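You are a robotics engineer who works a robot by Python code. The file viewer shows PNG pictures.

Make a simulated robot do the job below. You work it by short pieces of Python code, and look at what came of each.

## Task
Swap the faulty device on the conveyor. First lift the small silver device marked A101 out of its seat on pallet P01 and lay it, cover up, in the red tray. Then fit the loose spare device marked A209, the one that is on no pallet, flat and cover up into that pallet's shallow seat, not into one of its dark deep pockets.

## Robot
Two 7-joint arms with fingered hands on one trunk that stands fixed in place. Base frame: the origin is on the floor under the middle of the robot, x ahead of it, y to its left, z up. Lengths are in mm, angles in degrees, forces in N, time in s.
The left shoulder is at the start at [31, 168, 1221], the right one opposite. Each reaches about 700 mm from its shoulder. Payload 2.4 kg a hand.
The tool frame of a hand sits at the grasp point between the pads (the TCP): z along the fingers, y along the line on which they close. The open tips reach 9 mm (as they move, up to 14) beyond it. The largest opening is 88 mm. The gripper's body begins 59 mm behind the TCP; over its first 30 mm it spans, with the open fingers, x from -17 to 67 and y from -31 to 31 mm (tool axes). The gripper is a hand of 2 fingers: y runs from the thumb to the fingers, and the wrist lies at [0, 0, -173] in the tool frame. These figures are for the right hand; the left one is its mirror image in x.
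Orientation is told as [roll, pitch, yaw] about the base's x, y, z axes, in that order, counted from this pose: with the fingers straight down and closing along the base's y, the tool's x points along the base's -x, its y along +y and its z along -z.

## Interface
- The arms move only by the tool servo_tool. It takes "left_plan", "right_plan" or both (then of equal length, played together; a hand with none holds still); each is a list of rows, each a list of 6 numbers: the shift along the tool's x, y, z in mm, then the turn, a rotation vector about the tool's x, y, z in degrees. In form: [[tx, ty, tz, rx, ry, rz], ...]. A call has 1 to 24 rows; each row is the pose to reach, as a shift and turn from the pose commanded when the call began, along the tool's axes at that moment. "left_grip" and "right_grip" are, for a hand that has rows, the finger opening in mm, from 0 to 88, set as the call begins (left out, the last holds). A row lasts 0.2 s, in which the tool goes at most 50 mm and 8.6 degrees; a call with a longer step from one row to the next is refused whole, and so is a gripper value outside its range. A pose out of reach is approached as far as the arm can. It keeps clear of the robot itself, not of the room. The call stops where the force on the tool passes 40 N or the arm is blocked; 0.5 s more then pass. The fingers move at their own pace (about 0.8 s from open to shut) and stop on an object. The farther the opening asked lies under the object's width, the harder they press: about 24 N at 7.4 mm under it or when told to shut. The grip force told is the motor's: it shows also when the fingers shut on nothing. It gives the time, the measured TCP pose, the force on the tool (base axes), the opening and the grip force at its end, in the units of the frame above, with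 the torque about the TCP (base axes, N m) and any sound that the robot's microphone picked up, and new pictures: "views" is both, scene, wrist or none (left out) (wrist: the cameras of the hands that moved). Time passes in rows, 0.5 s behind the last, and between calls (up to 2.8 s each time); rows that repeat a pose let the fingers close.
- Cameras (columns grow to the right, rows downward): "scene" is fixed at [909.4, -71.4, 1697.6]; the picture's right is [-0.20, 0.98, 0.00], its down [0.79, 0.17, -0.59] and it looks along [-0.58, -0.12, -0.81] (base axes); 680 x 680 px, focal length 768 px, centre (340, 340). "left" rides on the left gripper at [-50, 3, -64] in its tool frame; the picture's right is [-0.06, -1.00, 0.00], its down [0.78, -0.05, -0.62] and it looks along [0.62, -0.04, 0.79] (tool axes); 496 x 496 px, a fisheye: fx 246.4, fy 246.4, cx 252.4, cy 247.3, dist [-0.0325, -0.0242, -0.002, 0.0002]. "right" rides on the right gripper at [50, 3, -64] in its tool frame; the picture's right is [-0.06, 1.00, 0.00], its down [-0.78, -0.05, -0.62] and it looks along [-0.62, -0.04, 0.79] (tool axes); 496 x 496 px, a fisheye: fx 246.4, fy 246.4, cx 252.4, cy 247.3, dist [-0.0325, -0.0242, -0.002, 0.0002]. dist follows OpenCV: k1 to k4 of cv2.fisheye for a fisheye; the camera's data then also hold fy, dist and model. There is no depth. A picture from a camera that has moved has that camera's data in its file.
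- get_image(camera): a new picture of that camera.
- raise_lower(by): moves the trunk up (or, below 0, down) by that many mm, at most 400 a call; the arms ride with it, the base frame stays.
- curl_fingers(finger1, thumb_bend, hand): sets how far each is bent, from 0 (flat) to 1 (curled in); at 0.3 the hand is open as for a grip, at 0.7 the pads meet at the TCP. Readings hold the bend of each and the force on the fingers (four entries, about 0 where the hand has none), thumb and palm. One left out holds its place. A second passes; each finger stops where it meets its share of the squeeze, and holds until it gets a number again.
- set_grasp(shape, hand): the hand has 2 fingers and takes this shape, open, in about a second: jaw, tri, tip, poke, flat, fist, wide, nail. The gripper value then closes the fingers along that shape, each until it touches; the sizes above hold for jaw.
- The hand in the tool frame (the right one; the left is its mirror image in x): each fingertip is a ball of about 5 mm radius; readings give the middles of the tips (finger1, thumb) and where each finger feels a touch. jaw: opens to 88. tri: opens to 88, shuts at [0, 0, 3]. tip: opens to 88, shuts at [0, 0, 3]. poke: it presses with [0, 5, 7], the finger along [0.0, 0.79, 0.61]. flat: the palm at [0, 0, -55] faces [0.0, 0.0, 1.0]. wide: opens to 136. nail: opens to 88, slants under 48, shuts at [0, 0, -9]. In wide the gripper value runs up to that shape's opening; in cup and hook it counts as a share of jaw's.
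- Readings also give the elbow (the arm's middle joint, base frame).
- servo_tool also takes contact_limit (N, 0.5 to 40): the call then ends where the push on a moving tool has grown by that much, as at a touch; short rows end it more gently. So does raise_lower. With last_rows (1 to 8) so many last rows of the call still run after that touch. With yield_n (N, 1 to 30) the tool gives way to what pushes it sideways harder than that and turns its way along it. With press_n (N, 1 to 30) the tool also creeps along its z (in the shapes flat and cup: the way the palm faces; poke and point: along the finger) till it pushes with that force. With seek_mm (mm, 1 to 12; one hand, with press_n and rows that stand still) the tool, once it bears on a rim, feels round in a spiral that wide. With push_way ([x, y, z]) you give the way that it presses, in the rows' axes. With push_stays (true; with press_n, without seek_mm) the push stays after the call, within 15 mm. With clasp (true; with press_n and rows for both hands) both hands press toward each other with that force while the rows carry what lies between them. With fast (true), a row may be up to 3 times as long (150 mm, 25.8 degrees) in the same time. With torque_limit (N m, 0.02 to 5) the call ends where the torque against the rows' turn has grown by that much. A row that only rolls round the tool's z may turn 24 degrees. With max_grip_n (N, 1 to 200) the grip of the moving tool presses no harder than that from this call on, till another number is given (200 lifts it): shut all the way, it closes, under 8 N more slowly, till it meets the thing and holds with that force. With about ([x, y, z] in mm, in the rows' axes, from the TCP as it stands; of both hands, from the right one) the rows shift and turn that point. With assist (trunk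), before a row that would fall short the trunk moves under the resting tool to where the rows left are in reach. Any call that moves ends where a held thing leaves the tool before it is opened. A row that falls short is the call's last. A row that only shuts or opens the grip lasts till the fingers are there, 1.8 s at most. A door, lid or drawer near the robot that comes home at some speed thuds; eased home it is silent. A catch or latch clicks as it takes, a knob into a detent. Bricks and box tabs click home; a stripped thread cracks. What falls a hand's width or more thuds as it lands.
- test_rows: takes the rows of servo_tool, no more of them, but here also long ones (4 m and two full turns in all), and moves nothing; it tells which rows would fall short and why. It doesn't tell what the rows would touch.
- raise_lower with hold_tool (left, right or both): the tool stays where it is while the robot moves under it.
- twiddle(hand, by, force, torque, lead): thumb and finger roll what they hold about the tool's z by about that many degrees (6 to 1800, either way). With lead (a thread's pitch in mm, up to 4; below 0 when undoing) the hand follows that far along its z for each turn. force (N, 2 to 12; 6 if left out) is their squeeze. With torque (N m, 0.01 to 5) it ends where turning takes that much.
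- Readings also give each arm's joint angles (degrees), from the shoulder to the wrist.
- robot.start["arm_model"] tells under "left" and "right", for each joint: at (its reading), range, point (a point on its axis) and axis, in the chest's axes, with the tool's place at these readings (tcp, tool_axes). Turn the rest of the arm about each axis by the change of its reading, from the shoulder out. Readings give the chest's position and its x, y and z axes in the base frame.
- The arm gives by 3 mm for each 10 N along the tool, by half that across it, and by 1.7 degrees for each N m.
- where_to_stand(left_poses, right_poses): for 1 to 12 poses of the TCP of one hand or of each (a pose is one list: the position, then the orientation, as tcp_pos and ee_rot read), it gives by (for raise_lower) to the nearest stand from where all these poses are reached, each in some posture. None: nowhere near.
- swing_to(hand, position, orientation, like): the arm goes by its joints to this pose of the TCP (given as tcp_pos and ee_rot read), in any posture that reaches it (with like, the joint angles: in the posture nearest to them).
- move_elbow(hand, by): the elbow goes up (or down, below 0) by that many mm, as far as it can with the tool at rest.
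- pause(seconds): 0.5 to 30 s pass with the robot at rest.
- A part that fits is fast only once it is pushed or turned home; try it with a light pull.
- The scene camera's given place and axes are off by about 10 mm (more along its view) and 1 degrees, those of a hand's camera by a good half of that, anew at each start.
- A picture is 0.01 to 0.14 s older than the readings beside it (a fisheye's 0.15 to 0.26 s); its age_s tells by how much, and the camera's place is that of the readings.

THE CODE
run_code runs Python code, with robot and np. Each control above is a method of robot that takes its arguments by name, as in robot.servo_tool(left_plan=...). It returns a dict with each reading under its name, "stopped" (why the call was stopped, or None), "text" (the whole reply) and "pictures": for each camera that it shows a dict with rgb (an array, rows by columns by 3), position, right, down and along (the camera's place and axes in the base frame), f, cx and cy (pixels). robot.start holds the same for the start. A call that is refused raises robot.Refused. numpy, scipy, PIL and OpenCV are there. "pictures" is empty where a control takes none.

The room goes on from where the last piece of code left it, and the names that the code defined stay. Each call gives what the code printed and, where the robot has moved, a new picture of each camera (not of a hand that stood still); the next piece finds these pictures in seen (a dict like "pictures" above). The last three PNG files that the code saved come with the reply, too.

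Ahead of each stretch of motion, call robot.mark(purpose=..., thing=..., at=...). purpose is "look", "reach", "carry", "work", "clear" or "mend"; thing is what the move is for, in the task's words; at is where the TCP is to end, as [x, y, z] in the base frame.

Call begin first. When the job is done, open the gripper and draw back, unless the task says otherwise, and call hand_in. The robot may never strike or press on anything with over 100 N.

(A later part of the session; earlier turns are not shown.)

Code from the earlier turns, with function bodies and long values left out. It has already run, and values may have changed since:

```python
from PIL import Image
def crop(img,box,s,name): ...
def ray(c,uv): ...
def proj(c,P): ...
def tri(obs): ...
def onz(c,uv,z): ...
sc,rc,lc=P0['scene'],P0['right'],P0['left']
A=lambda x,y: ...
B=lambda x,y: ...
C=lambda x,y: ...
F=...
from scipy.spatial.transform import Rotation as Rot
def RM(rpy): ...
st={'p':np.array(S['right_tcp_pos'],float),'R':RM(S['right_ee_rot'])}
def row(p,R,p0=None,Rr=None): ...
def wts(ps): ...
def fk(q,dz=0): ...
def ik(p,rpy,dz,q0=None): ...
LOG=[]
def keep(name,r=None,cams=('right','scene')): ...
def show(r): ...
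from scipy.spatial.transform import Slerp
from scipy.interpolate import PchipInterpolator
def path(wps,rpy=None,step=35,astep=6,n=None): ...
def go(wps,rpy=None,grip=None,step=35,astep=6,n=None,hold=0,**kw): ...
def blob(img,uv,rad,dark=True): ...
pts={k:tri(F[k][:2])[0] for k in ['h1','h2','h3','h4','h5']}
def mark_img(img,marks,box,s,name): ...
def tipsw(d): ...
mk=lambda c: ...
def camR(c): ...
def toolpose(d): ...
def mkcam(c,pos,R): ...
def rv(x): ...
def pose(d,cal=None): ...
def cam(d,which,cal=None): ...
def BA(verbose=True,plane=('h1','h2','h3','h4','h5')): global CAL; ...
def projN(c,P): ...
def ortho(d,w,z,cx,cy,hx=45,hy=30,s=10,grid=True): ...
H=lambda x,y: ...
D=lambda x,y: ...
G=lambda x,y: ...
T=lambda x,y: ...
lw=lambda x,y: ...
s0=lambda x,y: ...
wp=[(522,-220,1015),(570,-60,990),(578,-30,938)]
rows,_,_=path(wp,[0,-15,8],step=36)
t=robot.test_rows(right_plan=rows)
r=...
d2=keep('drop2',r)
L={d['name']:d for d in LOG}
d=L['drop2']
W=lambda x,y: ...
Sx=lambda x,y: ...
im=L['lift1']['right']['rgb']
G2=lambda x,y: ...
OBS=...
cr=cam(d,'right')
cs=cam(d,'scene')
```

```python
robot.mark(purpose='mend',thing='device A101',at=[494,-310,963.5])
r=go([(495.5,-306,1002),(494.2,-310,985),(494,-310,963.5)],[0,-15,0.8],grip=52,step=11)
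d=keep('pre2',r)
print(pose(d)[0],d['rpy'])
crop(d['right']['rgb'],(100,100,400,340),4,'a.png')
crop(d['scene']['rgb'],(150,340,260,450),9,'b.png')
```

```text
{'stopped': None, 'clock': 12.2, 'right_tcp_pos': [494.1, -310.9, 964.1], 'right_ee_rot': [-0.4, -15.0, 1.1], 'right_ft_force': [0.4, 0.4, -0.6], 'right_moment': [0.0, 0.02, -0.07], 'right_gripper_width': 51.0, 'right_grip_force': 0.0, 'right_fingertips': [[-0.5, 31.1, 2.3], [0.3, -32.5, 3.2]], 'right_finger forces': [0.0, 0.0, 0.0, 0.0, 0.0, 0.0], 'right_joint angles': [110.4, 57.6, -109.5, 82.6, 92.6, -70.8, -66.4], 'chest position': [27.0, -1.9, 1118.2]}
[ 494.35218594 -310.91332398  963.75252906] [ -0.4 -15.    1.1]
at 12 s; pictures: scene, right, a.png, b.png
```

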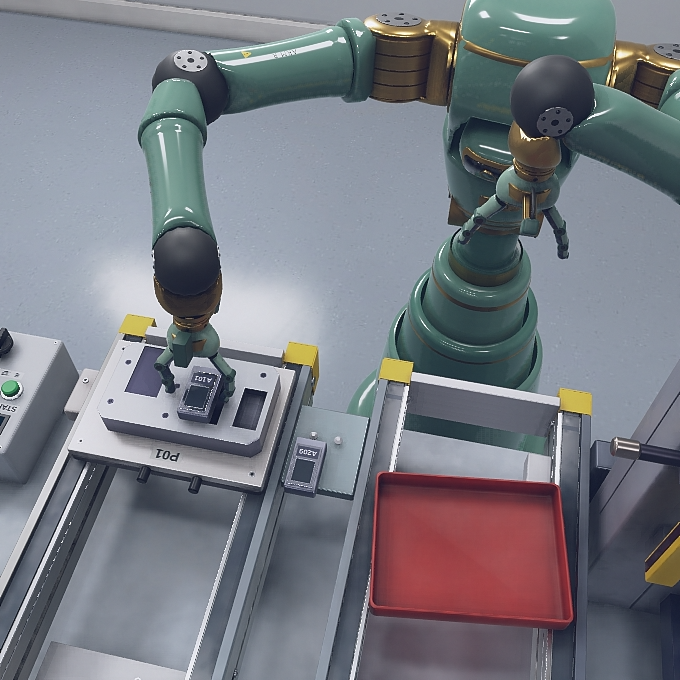

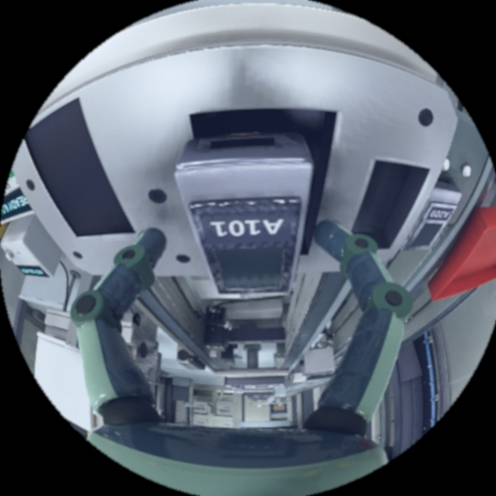

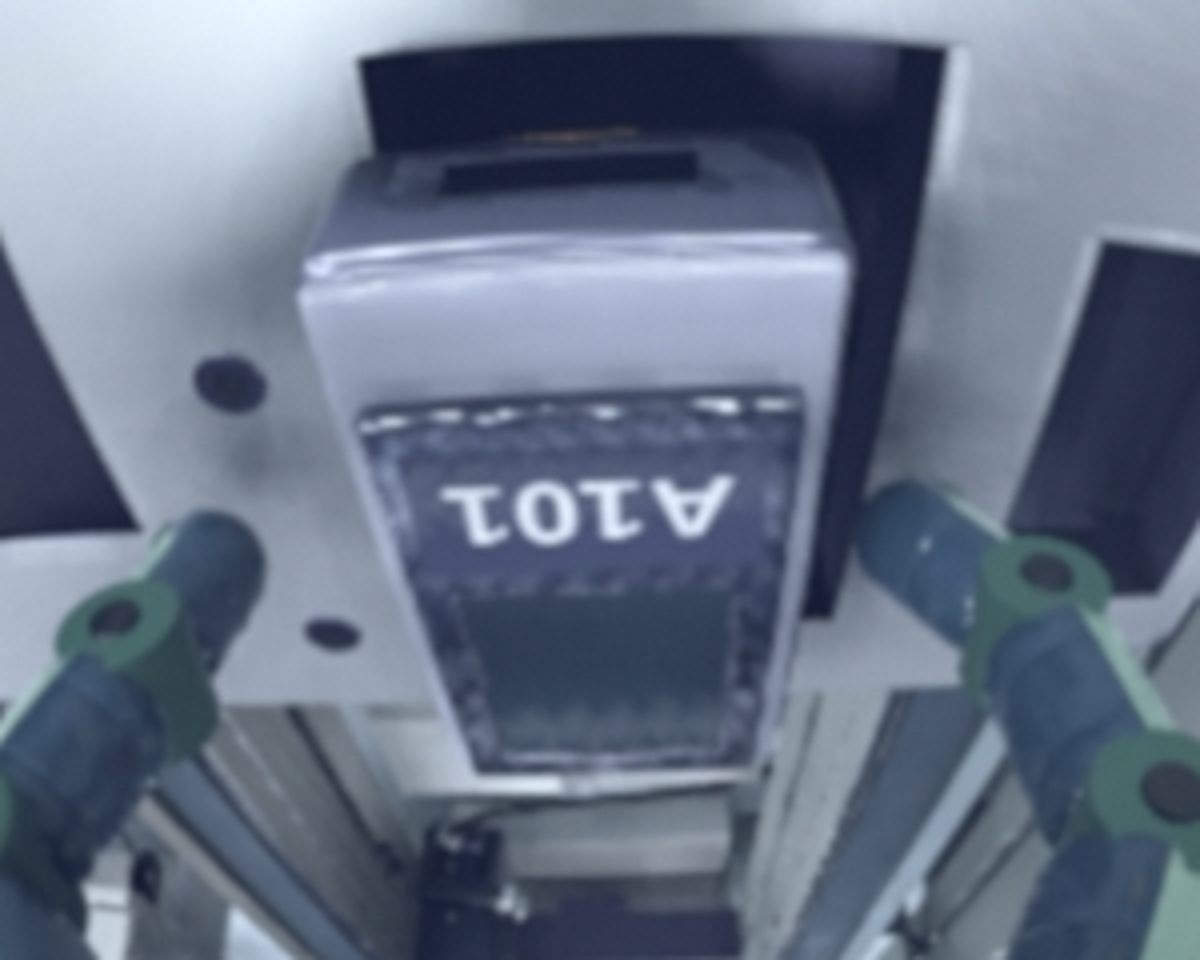

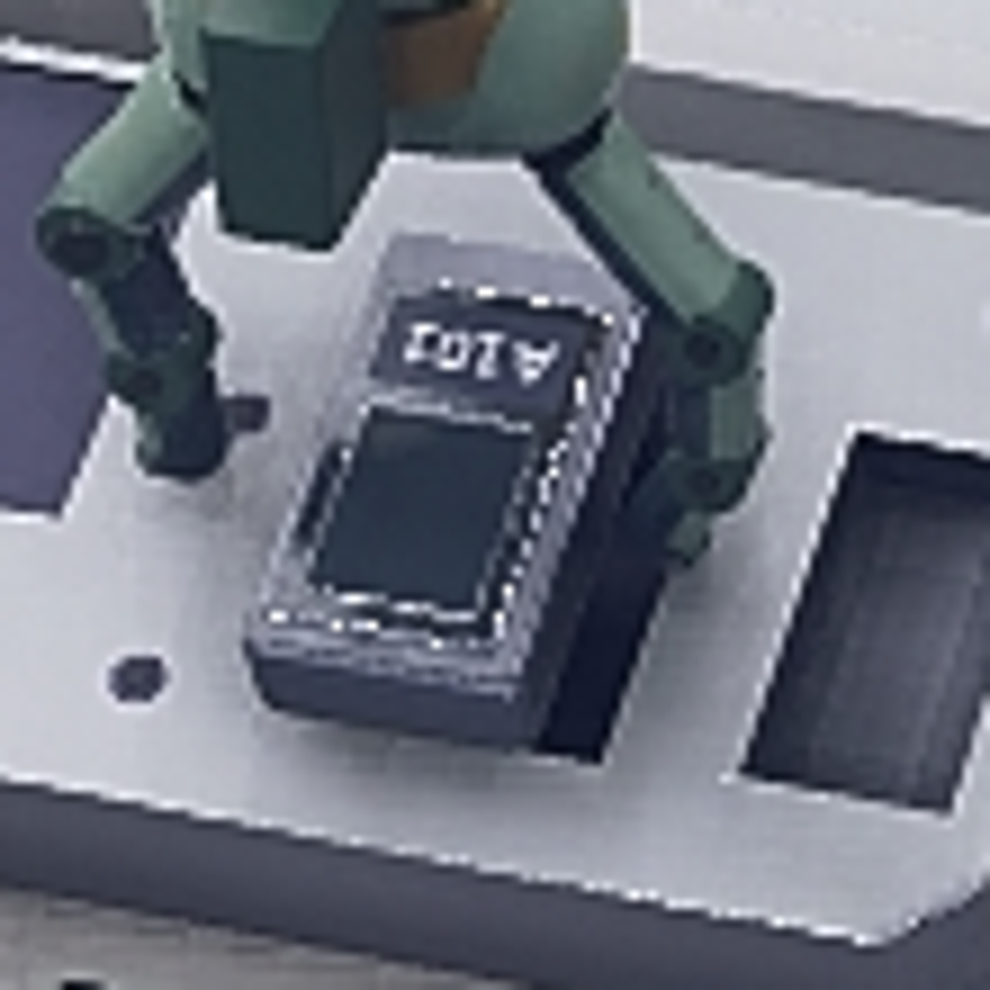

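```python
r=robot.servo_tool(right_plan=[[0]*6],right_grip=20,max_grip_n=25);show(r)
d=keep('grip2',r)
crop(d['right']['rgb'],(100,100,400,340),4,'a.png')
crop(d['scene']['rgb'],(150,340,260,450),9,'b.png')
```

```text
{'stopped': None, 'clock': 13.4, 'right_tcp_pos': [494.2, -310.8, 964.2], 'right_ee_rot': [-0.4, -15.0, 1.1], 'right_ft_force': [-0.9, -0.8, -0.7], 'right_moment': [-0.02, -0.05, 0.0], 'right_gripper_width': 30.5, 'right_grip_force': 24.2, 'right_fingertips': [[0.4, 21.1, 2.5], [0.0, -19.2, 1.2]], 'right_finger forces': [24.3, 0.1, 0.0, 0.1, 24.4, 0.0], 'right_joint angles': [110.4, 57.6, -109.5, 82.6, 92.6, -70.8, -66.4], 'chest position': [27.0, -1.9, 1118.2]}
right_touch [[0.0, 19.2, 3.6], [-0.5, -17.0, 2.1]]
at 13 s; pictures: scene, right, a.png, b.png
```

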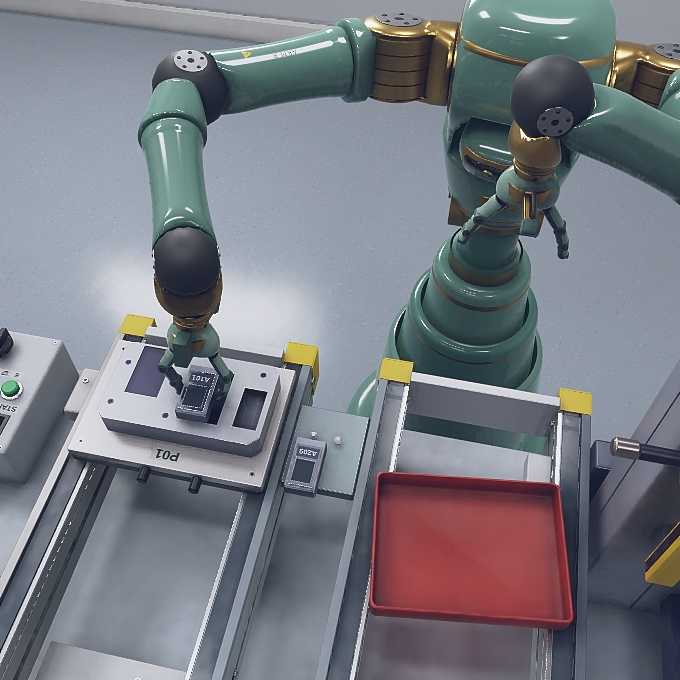

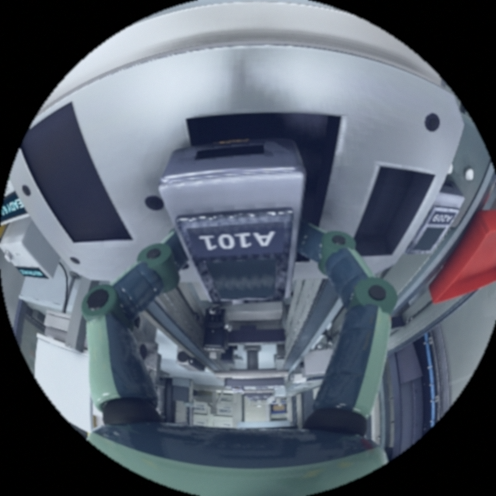

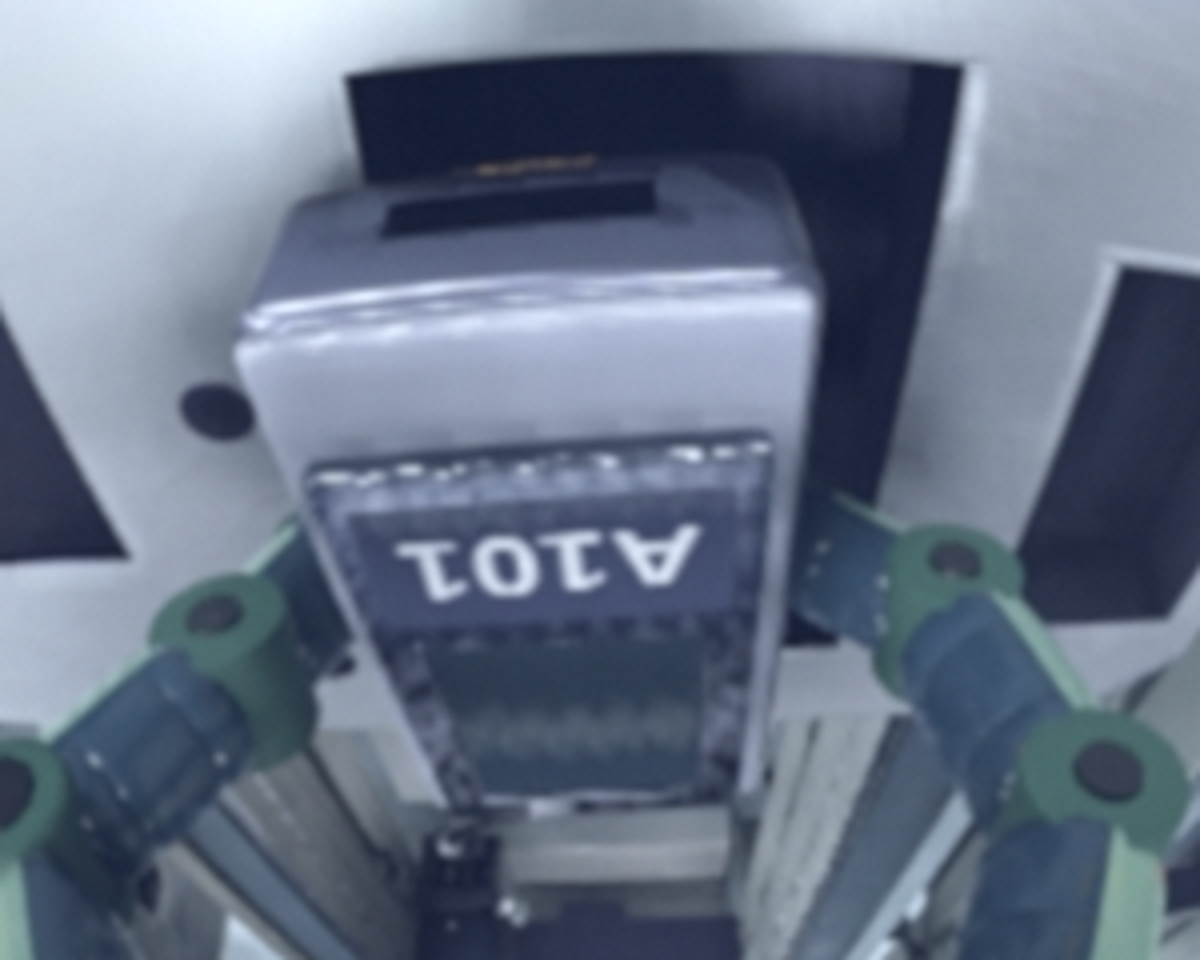

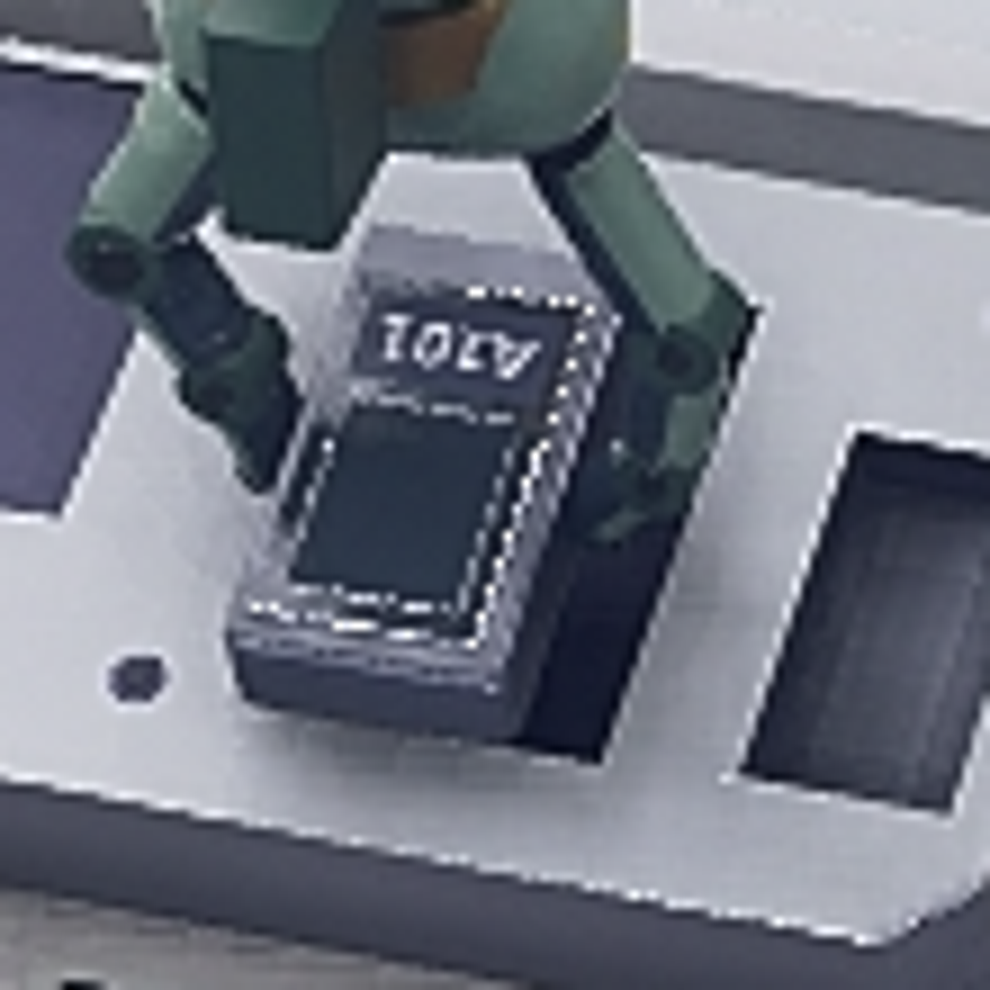

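```python
d=keep('grip2b',r)
for d in LOG: print(d['name'],d['right']['age_s'],d['scene']['age_s'],d['right']['position'],d['p'])
L={d['name']:d for d in LOG}
for n in ['pre2','grip2','grip2b']:
    d=L[n];im=d['right']['rgb']
    print(n,'h5',blob(im,(426,117) if n=='pre2' else (432,122),10).round(1),proj(cam(d,'right'),pts['h5']).round(1))
print(robot.get_image(camera='right')['text'])
a=L['pre2']['scene']['rgb'].astype(int);b=L['grip2b']['scene']['rgb'].astype(int)
crop(np.clip(np.abs(a-b)*4,0,255).astype('u1'),(120,200,300,460),4,'a.png')
```

```text
start 0.2 0.017 [ 301.6 -346.9 1297.2] [ 352.  -350.5 1232.9]
low 0.214 0.03 [ 302.8 -345.7 1199.1] [ 351.3 -349.3 1134.6]
hov1 0.216 0.032 [ 390.6 -383.2 1077.8] [ 454.9 -385.  1029.3]
pre1 0.216 0.033 [ 407.2 -373.9 1013.9] [ 470.5 -378.2  965. ]
grip1 0.203 0.02 [ 407.3 -374.2 1013.5] [ 470.6 -378.6  964.6]
lift1 0.193 0.043 [ 405.4 -375.  1059.9] [ 470.  -376.5 1011.8]
drop 0.195 0.045 [ 435.2 -289.  1064.1] [ 500.5 -286.8 1015.9]
drop2 0.195 0.045 [ 435.2 -289.  1064.1] [ 500.5 -286.8 1015.9]
pre2 0.202 0.019 [ 429.5 -308.9 1012.4] [ 494.1 -310.9  964.1]
grip2 0.19 0.04 [ 429.6 -308.7 1012.5] [ 494.2 -310.8  964.2]
grip2b 0.19 0.04 [ 429.6 -308.7 1012.5] [ 494.2 -310.8  964.2]
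pre2 h5 [425.3 117.1] [431.7 122.3]
grip2 h5 [431.8 122. ] [431.3 121.8]
grip2b h5 [431.8 122. ] [431.3 121.8]
taken
at 13 s; pictures: a.png
```

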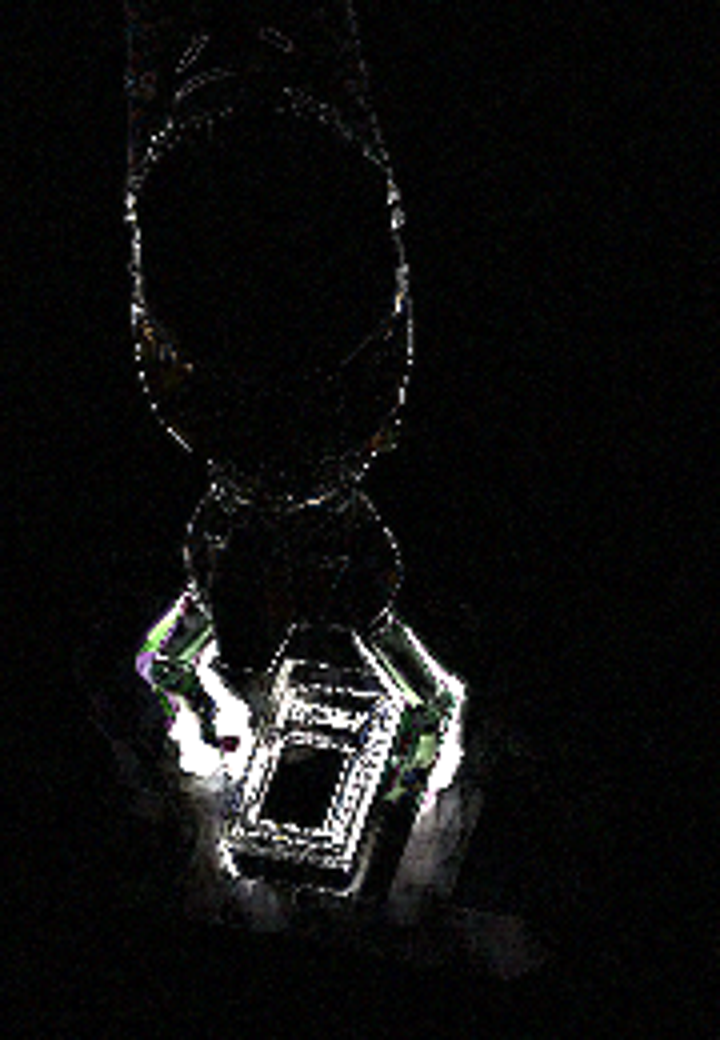

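```python
def path(wps,rpy=None,step=35,astep=6,n=None):
    pts_=np.array([st['p']]+[np.array(w,float) for w in wps])
    R1=st['R'] if rpy is None else RM(rpy)
    s=np.r_[0,np.cumsum(np.maximum(np.linalg.norm(np.diff(pts_,axis=0),axis=1),1e-3))]
    ang=np.degrees(Rot.from_matrix(st['R'].T@R1).magnitude())
    if n is None: n=min(24,max(2,int(np.ceil(1.45*max(s[-1]/step,ang/astep)))))
    f=PchipInterpolator(s/s[-1],pts_)
    sl=Slerp([0,1],Rot.from_matrix([st['R'],R1]))
    t=np.arange(1,n+1)/n; u=np.clip(0.1*t+0.9*(3*t**2-2*t**3),0,1)
    return [row(f(x),sl(x).as_matrix()) for x in u],pts_[-1],R1
wp=[(494.5,-309,982),(512,-250,992),(558,-115,980),(576,-40,960),(578,-30,930)]
rows,_,_=path(wp,[0,-15,8],step=24)
t=robot.test_rows(right_plan=rows);print(len(rows),t['text'])
if 'every row' in t['text']:
    robot.mark(purpose='carry',thing='device A101 to the red tray',at=[578,-30,913])
    r=go(wp,[0,-15,8],step=24)
    d=keep('tray1',r)
    crop(d['scene']['rgb'],(340,420,620,660),4,'b.png')
```

```text
21 every row is in reach
right fingertips at the last pose, as now bent (base frame): [[576.0, -9.0, 926.0], [581.0, -49.0, 927.0]]
{'stopped': None, 'clock': 18.2, 'right_tcp_pos': [580.8, -27.7, 929.8], 'right_ee_rot': [-0.3, -14.8, 8.0], 'right_ft_force': [0.4, -0.3, -0.6], 'right_moment': [0.01, -0.01, 0.01], 'right_gripper_width': 30.5, 'right_grip_force': 23.9, 'right_fingertips': [[0.4, 21.1, 2.5], [0.0, -19.2, 1.2]], 'right_finger forces': [24.3, 0.0, 0.0, 0.1, 24.3, 0.1], 'right_joint angles': [97.1, 3.4, -103.4, 39.9, 94.1, -70.1, -60.6], 'chest position': [27.8, 0.4, 1120.0]}
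right_touch [[0.7, 19.2, 3.7], [-0.5, -17.0, 2.5]]
at 18 s; pictures: scene, right, b.png
```

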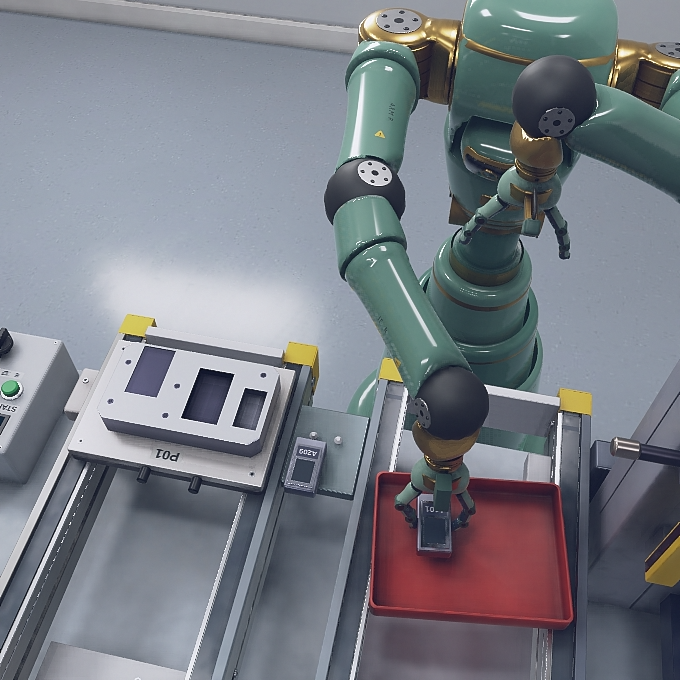

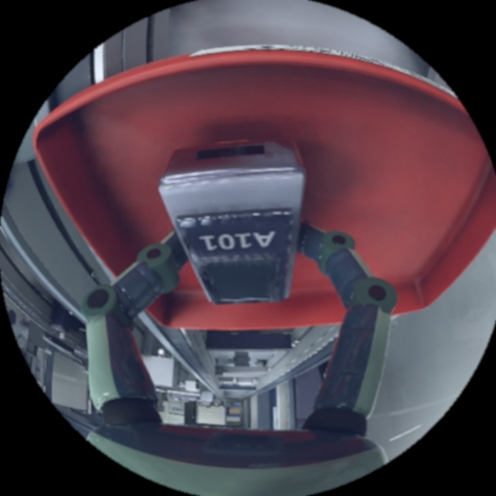

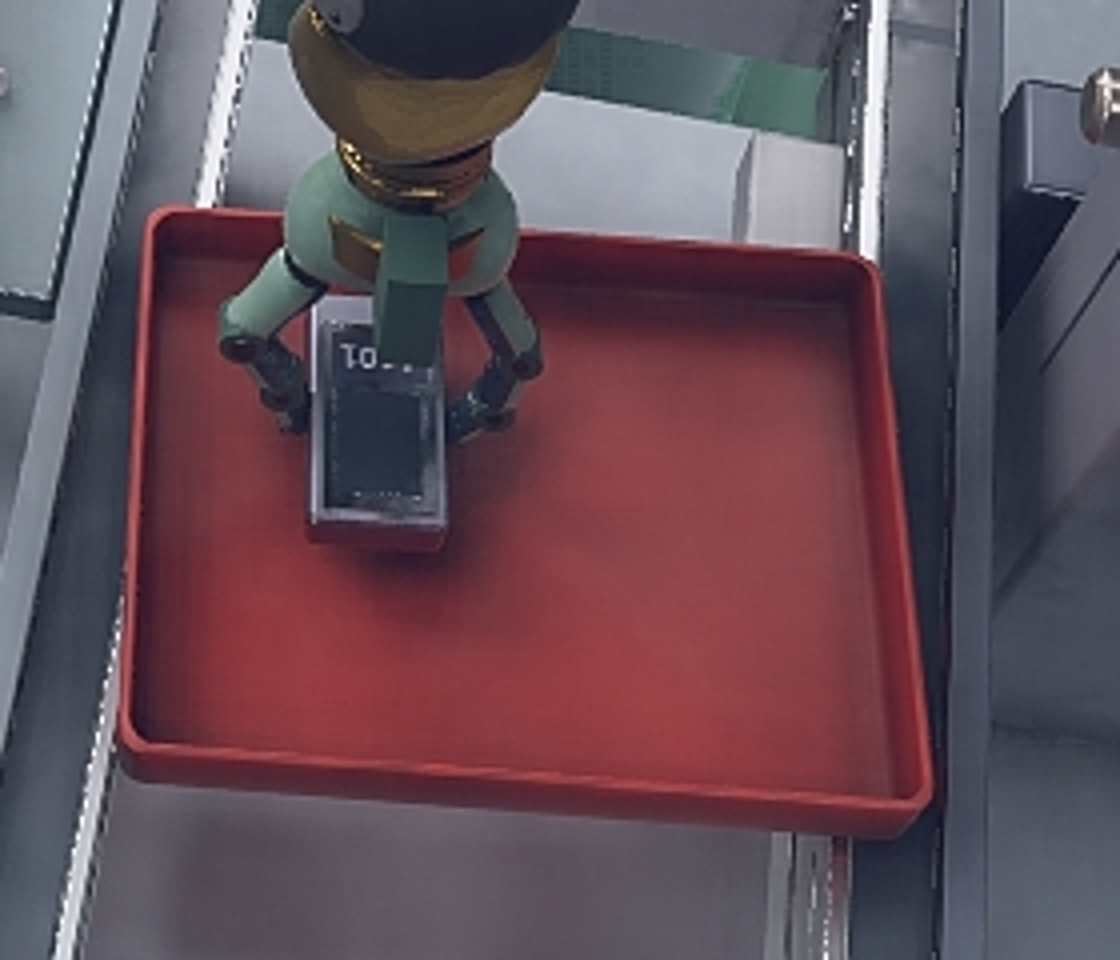

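```python
rows=[row((578,-30,930-3*i),st['R']) for i in range(1,10)]
r=robot.servo_tool(right_plan=rows,contact_limit=3);show(r)
st['p'],st['R']=np.array(r['right_tcp_pos'],float),RM(r['right_ee_rot'])
d=keep('tray2',r)
crop(d['scene']['rgb'],(340,420,620,660),4,'b.png')
```

```text
{'stopped': "stopped in row 7 (right hand): the force on the tool changed by as much as was asked; the commanded pose now lies on the row's line, as far along as the tool got", 'clock': 20.1, 'right_tcp_pos': [579.9, -27.9, 916.0], 'right_ee_rot': [-0.2, -14.8, 8.0], 'right_ft_force': [-0.5, 1.0, 1.2], 'right_moment': [0.03, 0.0, 0.01], 'right_gripper_width': 30.3, 'right_grip_force': 24.0, 'right_fingertips': [[0.4, 21.1, 2.5], [0.0, -19.2, 1.2]], 'right_finger forces': [24.6, 0.0, 0.0, 0.0, 24.4, 0.1], 'right_joint angles': [95.3, 2.9, -103.3, 38.9, 93.1, -68.8, -60.8], 'chest position': [27.5, 0.5, 1120.0]}
right_touch [[0.7, 19.6, 3.4], [-0.4, -17.1, 2.1]]
at 20 s; pictures: scene, right, b.png
```

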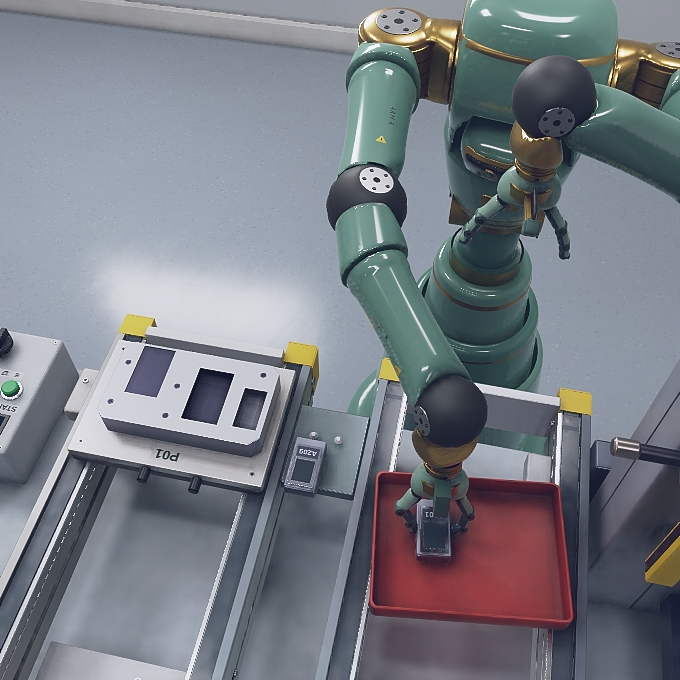

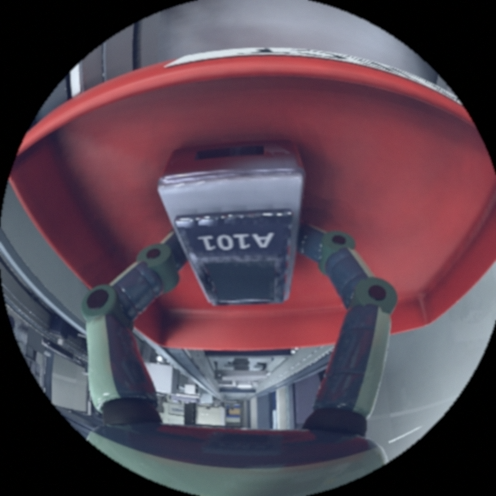

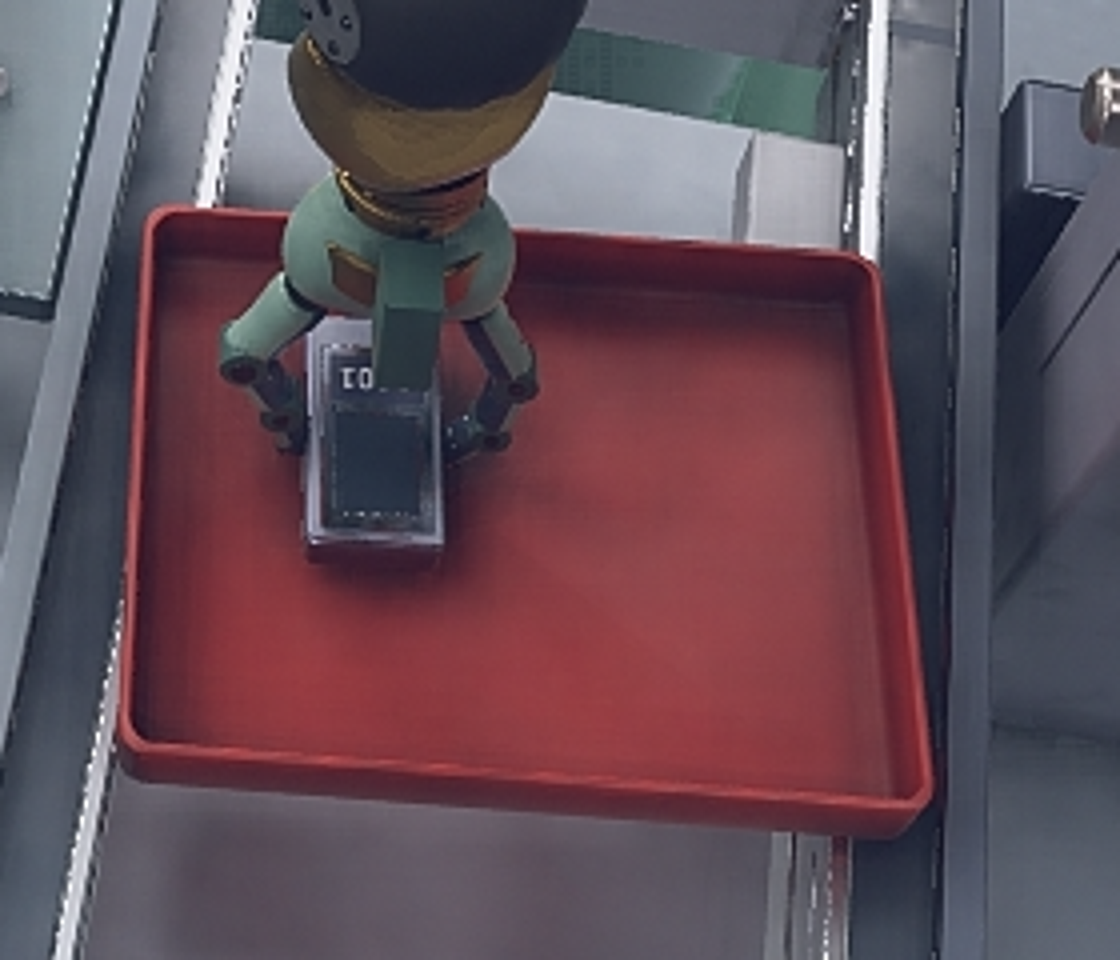

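```python
st['p']=np.array([578,-30,915.7]);st['R']=RM([0,-15,8])
L={d['name']:d for d in LOG}
for z in (922,):
    Image.fromarray(np.hstack([ortho(L['drop2'],'right',z,530,-185,hx=60,hy=45,s=8),ortho(L['drop2'],'scene',z,530,-185,hx=60,hy=45,s=8)])).save('a.png')
E=lambda x,y:(270+x/12-.5,420+y/12-.5)
cs=cam(L['start'],'scene')
crop(L['drop2']['right']['rgb'],(335,100,435,220),8,'b.png')
for u in [(318,462),(545,510),(478,755),(250,712)]: print(onz(cs,E(*u),922))
print('pallet base corner',tri([(cs,A(940,283)),(cam(L['start'],'right'),B(908,165))]))
print('plate corner',tri([(cs,A(1236,470)),(cam(L['start'],'right'),B(1178,262))]),tri([(cs,A(968,421)),(cam(L['start'],'right'),B(932,243))]))
```

```text
[ 532.7 -190.7  922. ]
[ 533.2 -168.9  922. ]
[ 558.7 -169.3  922. ]
[ 558.8 -190.8  922. ]
pallet base corner (array([ 417.6, -221.1,  921.1]), [0.4, 0.4])
plate corner (array([ 450.8, -122.1,  900.3]), [0.8, 0.8]) (array([ 449.2, -205. ,  897.8]), [0.4, 0.4])
at 20 s; pictures: a.png, b.png
```

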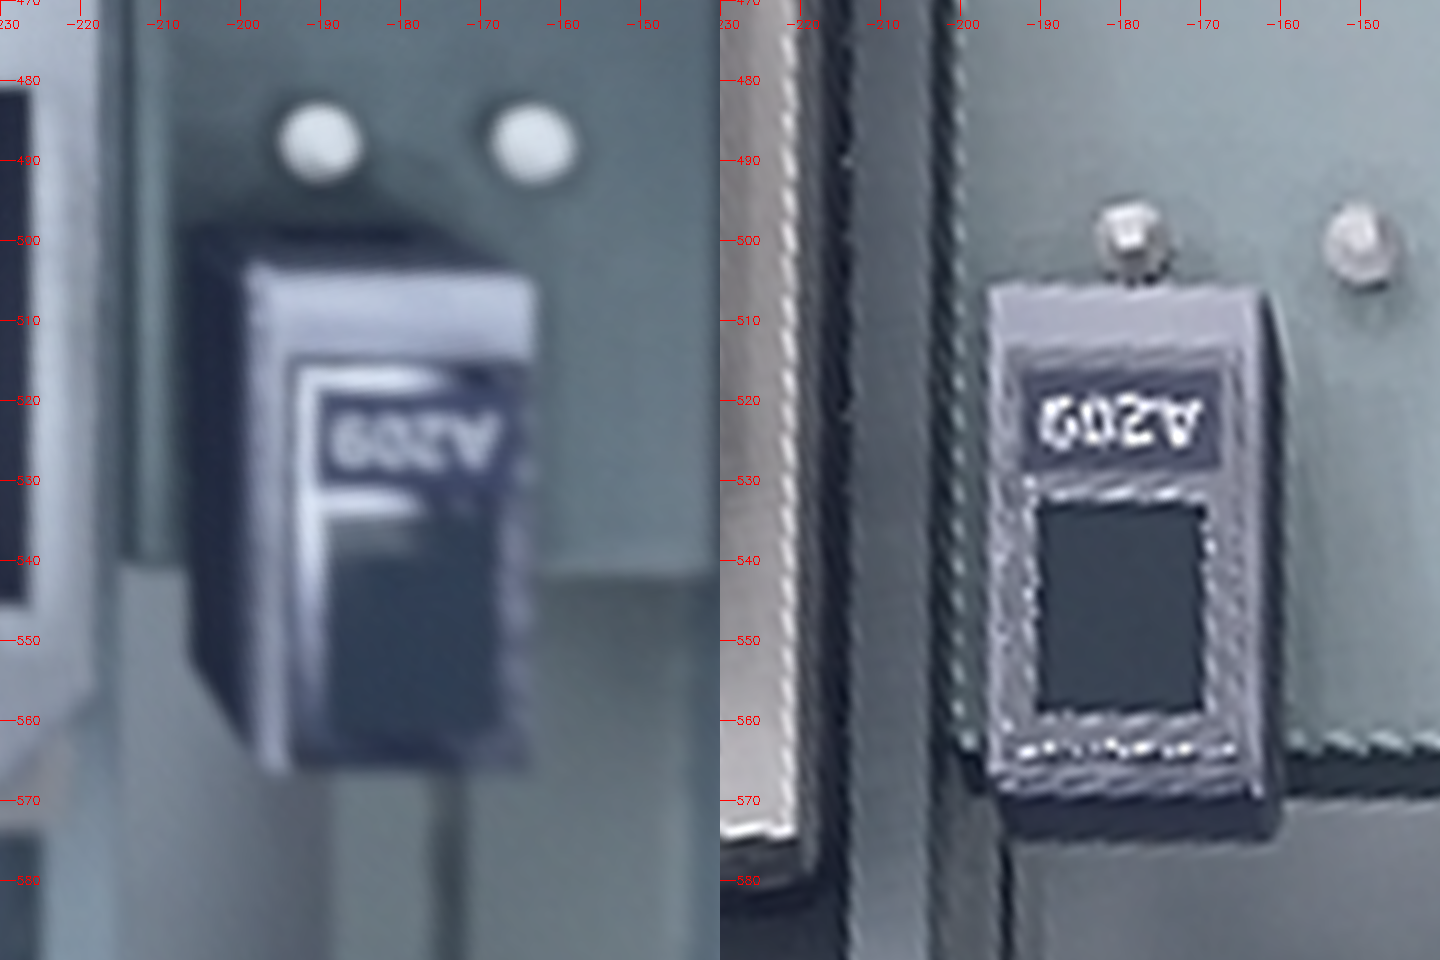

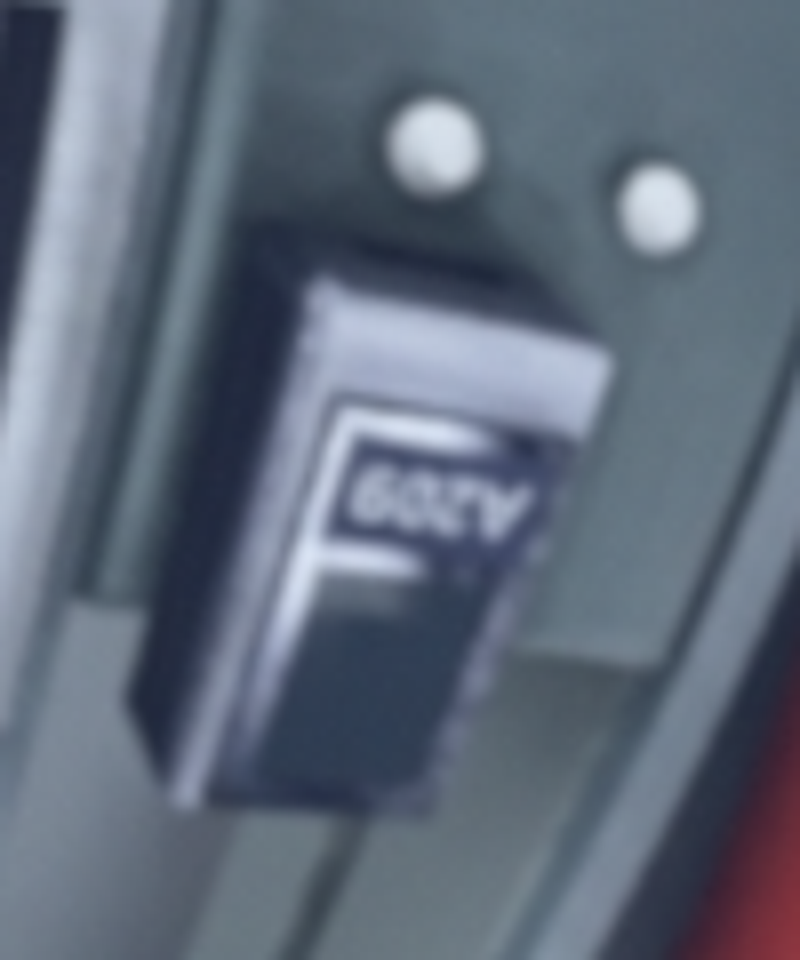

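```python
robot.mark(purpose='clear',thing='device A101 in the red tray',at=[578,-30,916])
r=robot.servo_tool(right_plan=[[0]*6],right_grip=50);show(r)
robot.mark(purpose='reach',thing='spare device A209',at=[528,-180,962])
r=go([(576,-32,948),(566,-65,968),(538,-150,972),(528,-180,962)],[0,-15,0],step=30)
d=keep('hov2',r)
crop(d['right']['rgb'],(120,60,400,300),4,'a.png')
crop(d['scene']['rgb'],(260,380,500,620),4,'b.png')
```

```text
{'stopped': None, 'clock': 22.0, 'right_tcp_pos': [578.5, -31.0, 914.1], 'right_ee_rot': [-0.3, -14.8, 8.0], 'right_ft_force': [-0.5, 0.8, -0.4], 'right_moment': [-0.01, 0.03, 0.0], 'right_gripper_width': 49.2, 'right_grip_force': 0.1, 'right_fingertips': [[0.1, 31.6, 3.0], [-0.7, -30.2, 2.3]], 'right_finger forces': [0.0, 0.1, 0.1, 0.1, 0.1, 0.0], 'right_joint angles': [95.5, 3.8, -103.4, 40.3, 92.9, -68.8, -60.3], 'chest position': [27.8, 0.5, 1120.0]}
{'stopped': None, 'clock': 25.5, 'right_tcp_pos': [528.1, -182.0, 962.9], 'right_ee_rot': [0.0, -15.0, 0.1], 'right_ft_force': [-0.1, -0.4, -0.1], 'right_moment': [0.0, -0.01, -0.02], 'right_gripper_width': 49.2, 'right_grip_force': 0.1, 'right_fingertips': [[0.1, 31.6, 3.0], [-0.7, -30.2, 2.3]], 'right_finger forces': [0.0, 0.0, 0.0, 0.0, 0.0, 0.0], 'right_joint angles': [103.2, 38.5, -103.4, 78.3, 88.3, -71.8, -49.4], 'chest position': [25.4, -1.5, 1130.2]}
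at 26 s; pictures: scene, right, a.png, b.png
```

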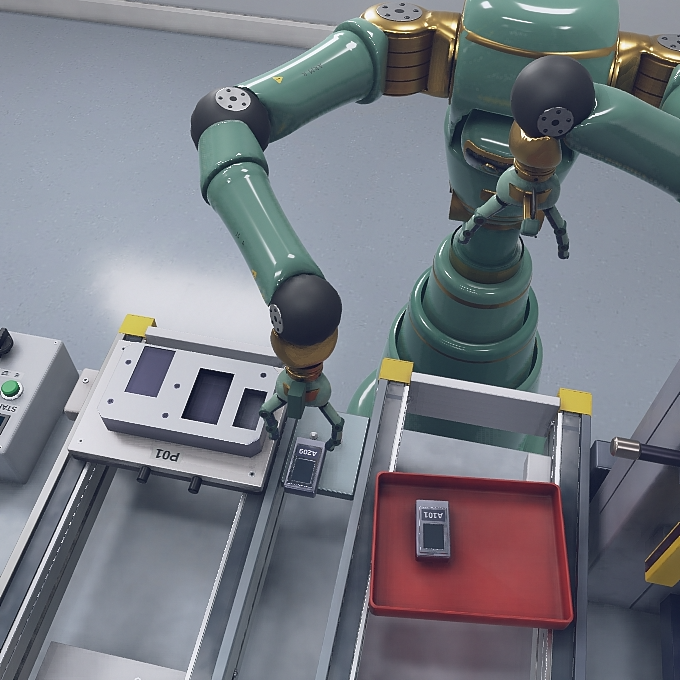

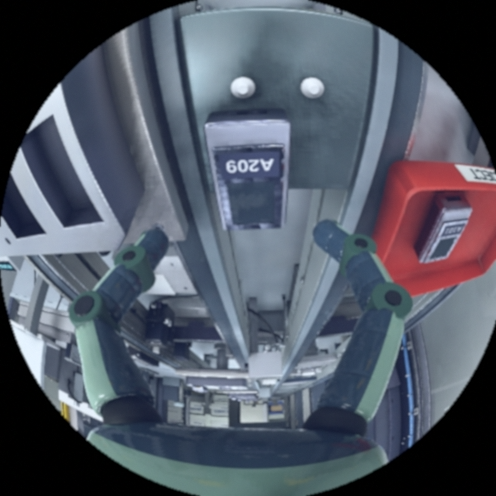

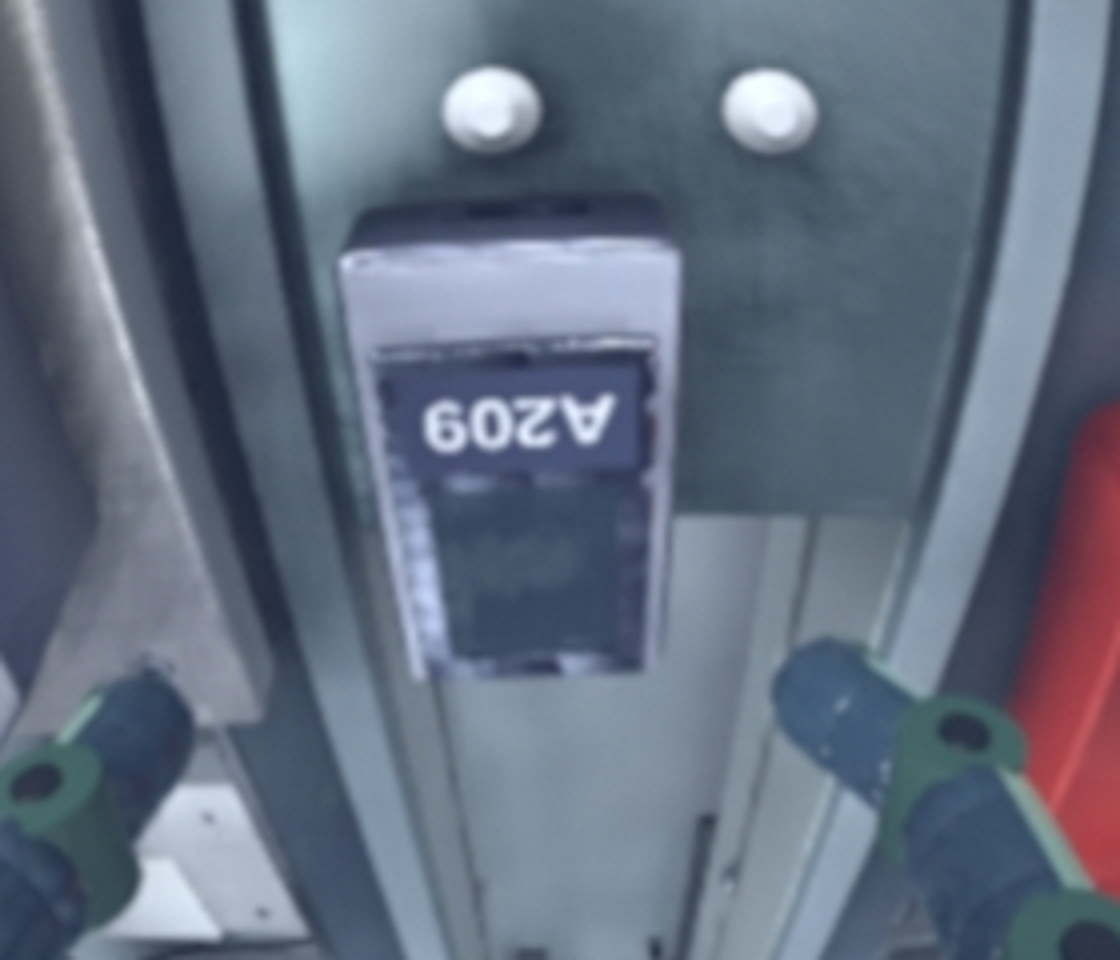

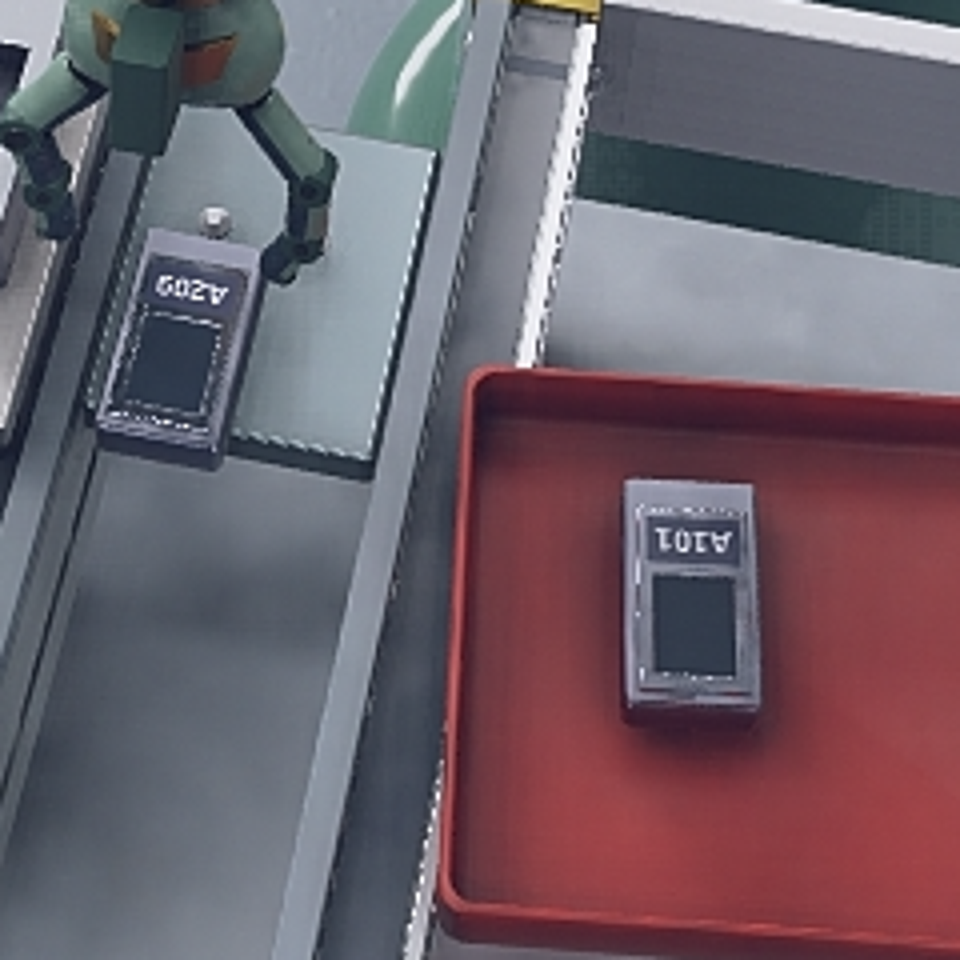

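```python
L={d['name']:d for d in LOG}
d=L['hov2'];print(pose(d)[0])
V=lambda x,y:(120+x/4-.5,60+y/4-.5)
c2=cam(d,'right');cs=cam(L['start'],'scene');cd=cam(L['drop2'],'right')
Bd=lambda x,y:(335+x/8-.5,100+y/8-.5)
print('A',tri([(c2,V(615,395)),(cs,E(566,383))]),tri([(c2,V(615,395)),(cd,Bd(535,484))]))
print('fl',tri([(c2,V(452,657)),(cs,E(250,712))]),'fr',tri([(c2,V(612,650)),(cs,E(478,755))]))
print('bolts',proj(c2,pts['bolt1']),V(492,112),proj(c2,pts['bolt2']),V(772,113))
ims=[np.hstack([ortho(L[n],w,z,530,-200,hx=35,hy=35,s=6) for n,w in [('hov2','right'),('drop2','right'),('start','scene')]]) for z in (900,905,910)]
Image.fromarray(np.vstack(ims)).save('a.png')
Image.fromarray(np.hstack([ortho(L['hov2'],'right',923,536,-180),ortho(L['start'],'scene',923,536,-180)])).save('b.png')
```

```text
[ 529.71382253 -182.7790435   962.45504126]
A (array([ 521.7, -169. ,  925.6]), [0.4, 0.4]) (array([ 521.5, -168.6,  923.8]), [1.1, 1.1])
fl (array([ 560.4, -189.8,  925.4]), [0.4, 0.4]) fr (array([ 560.3, -168.8,  925.4]), [0.0, 0.0])
bolts [240.12429094  82.3007435 ] (242.5, 87.5) [309.47303856  83.23534006] (312.5, 87.75)
at 26 s; pictures: a.png, b.png
```

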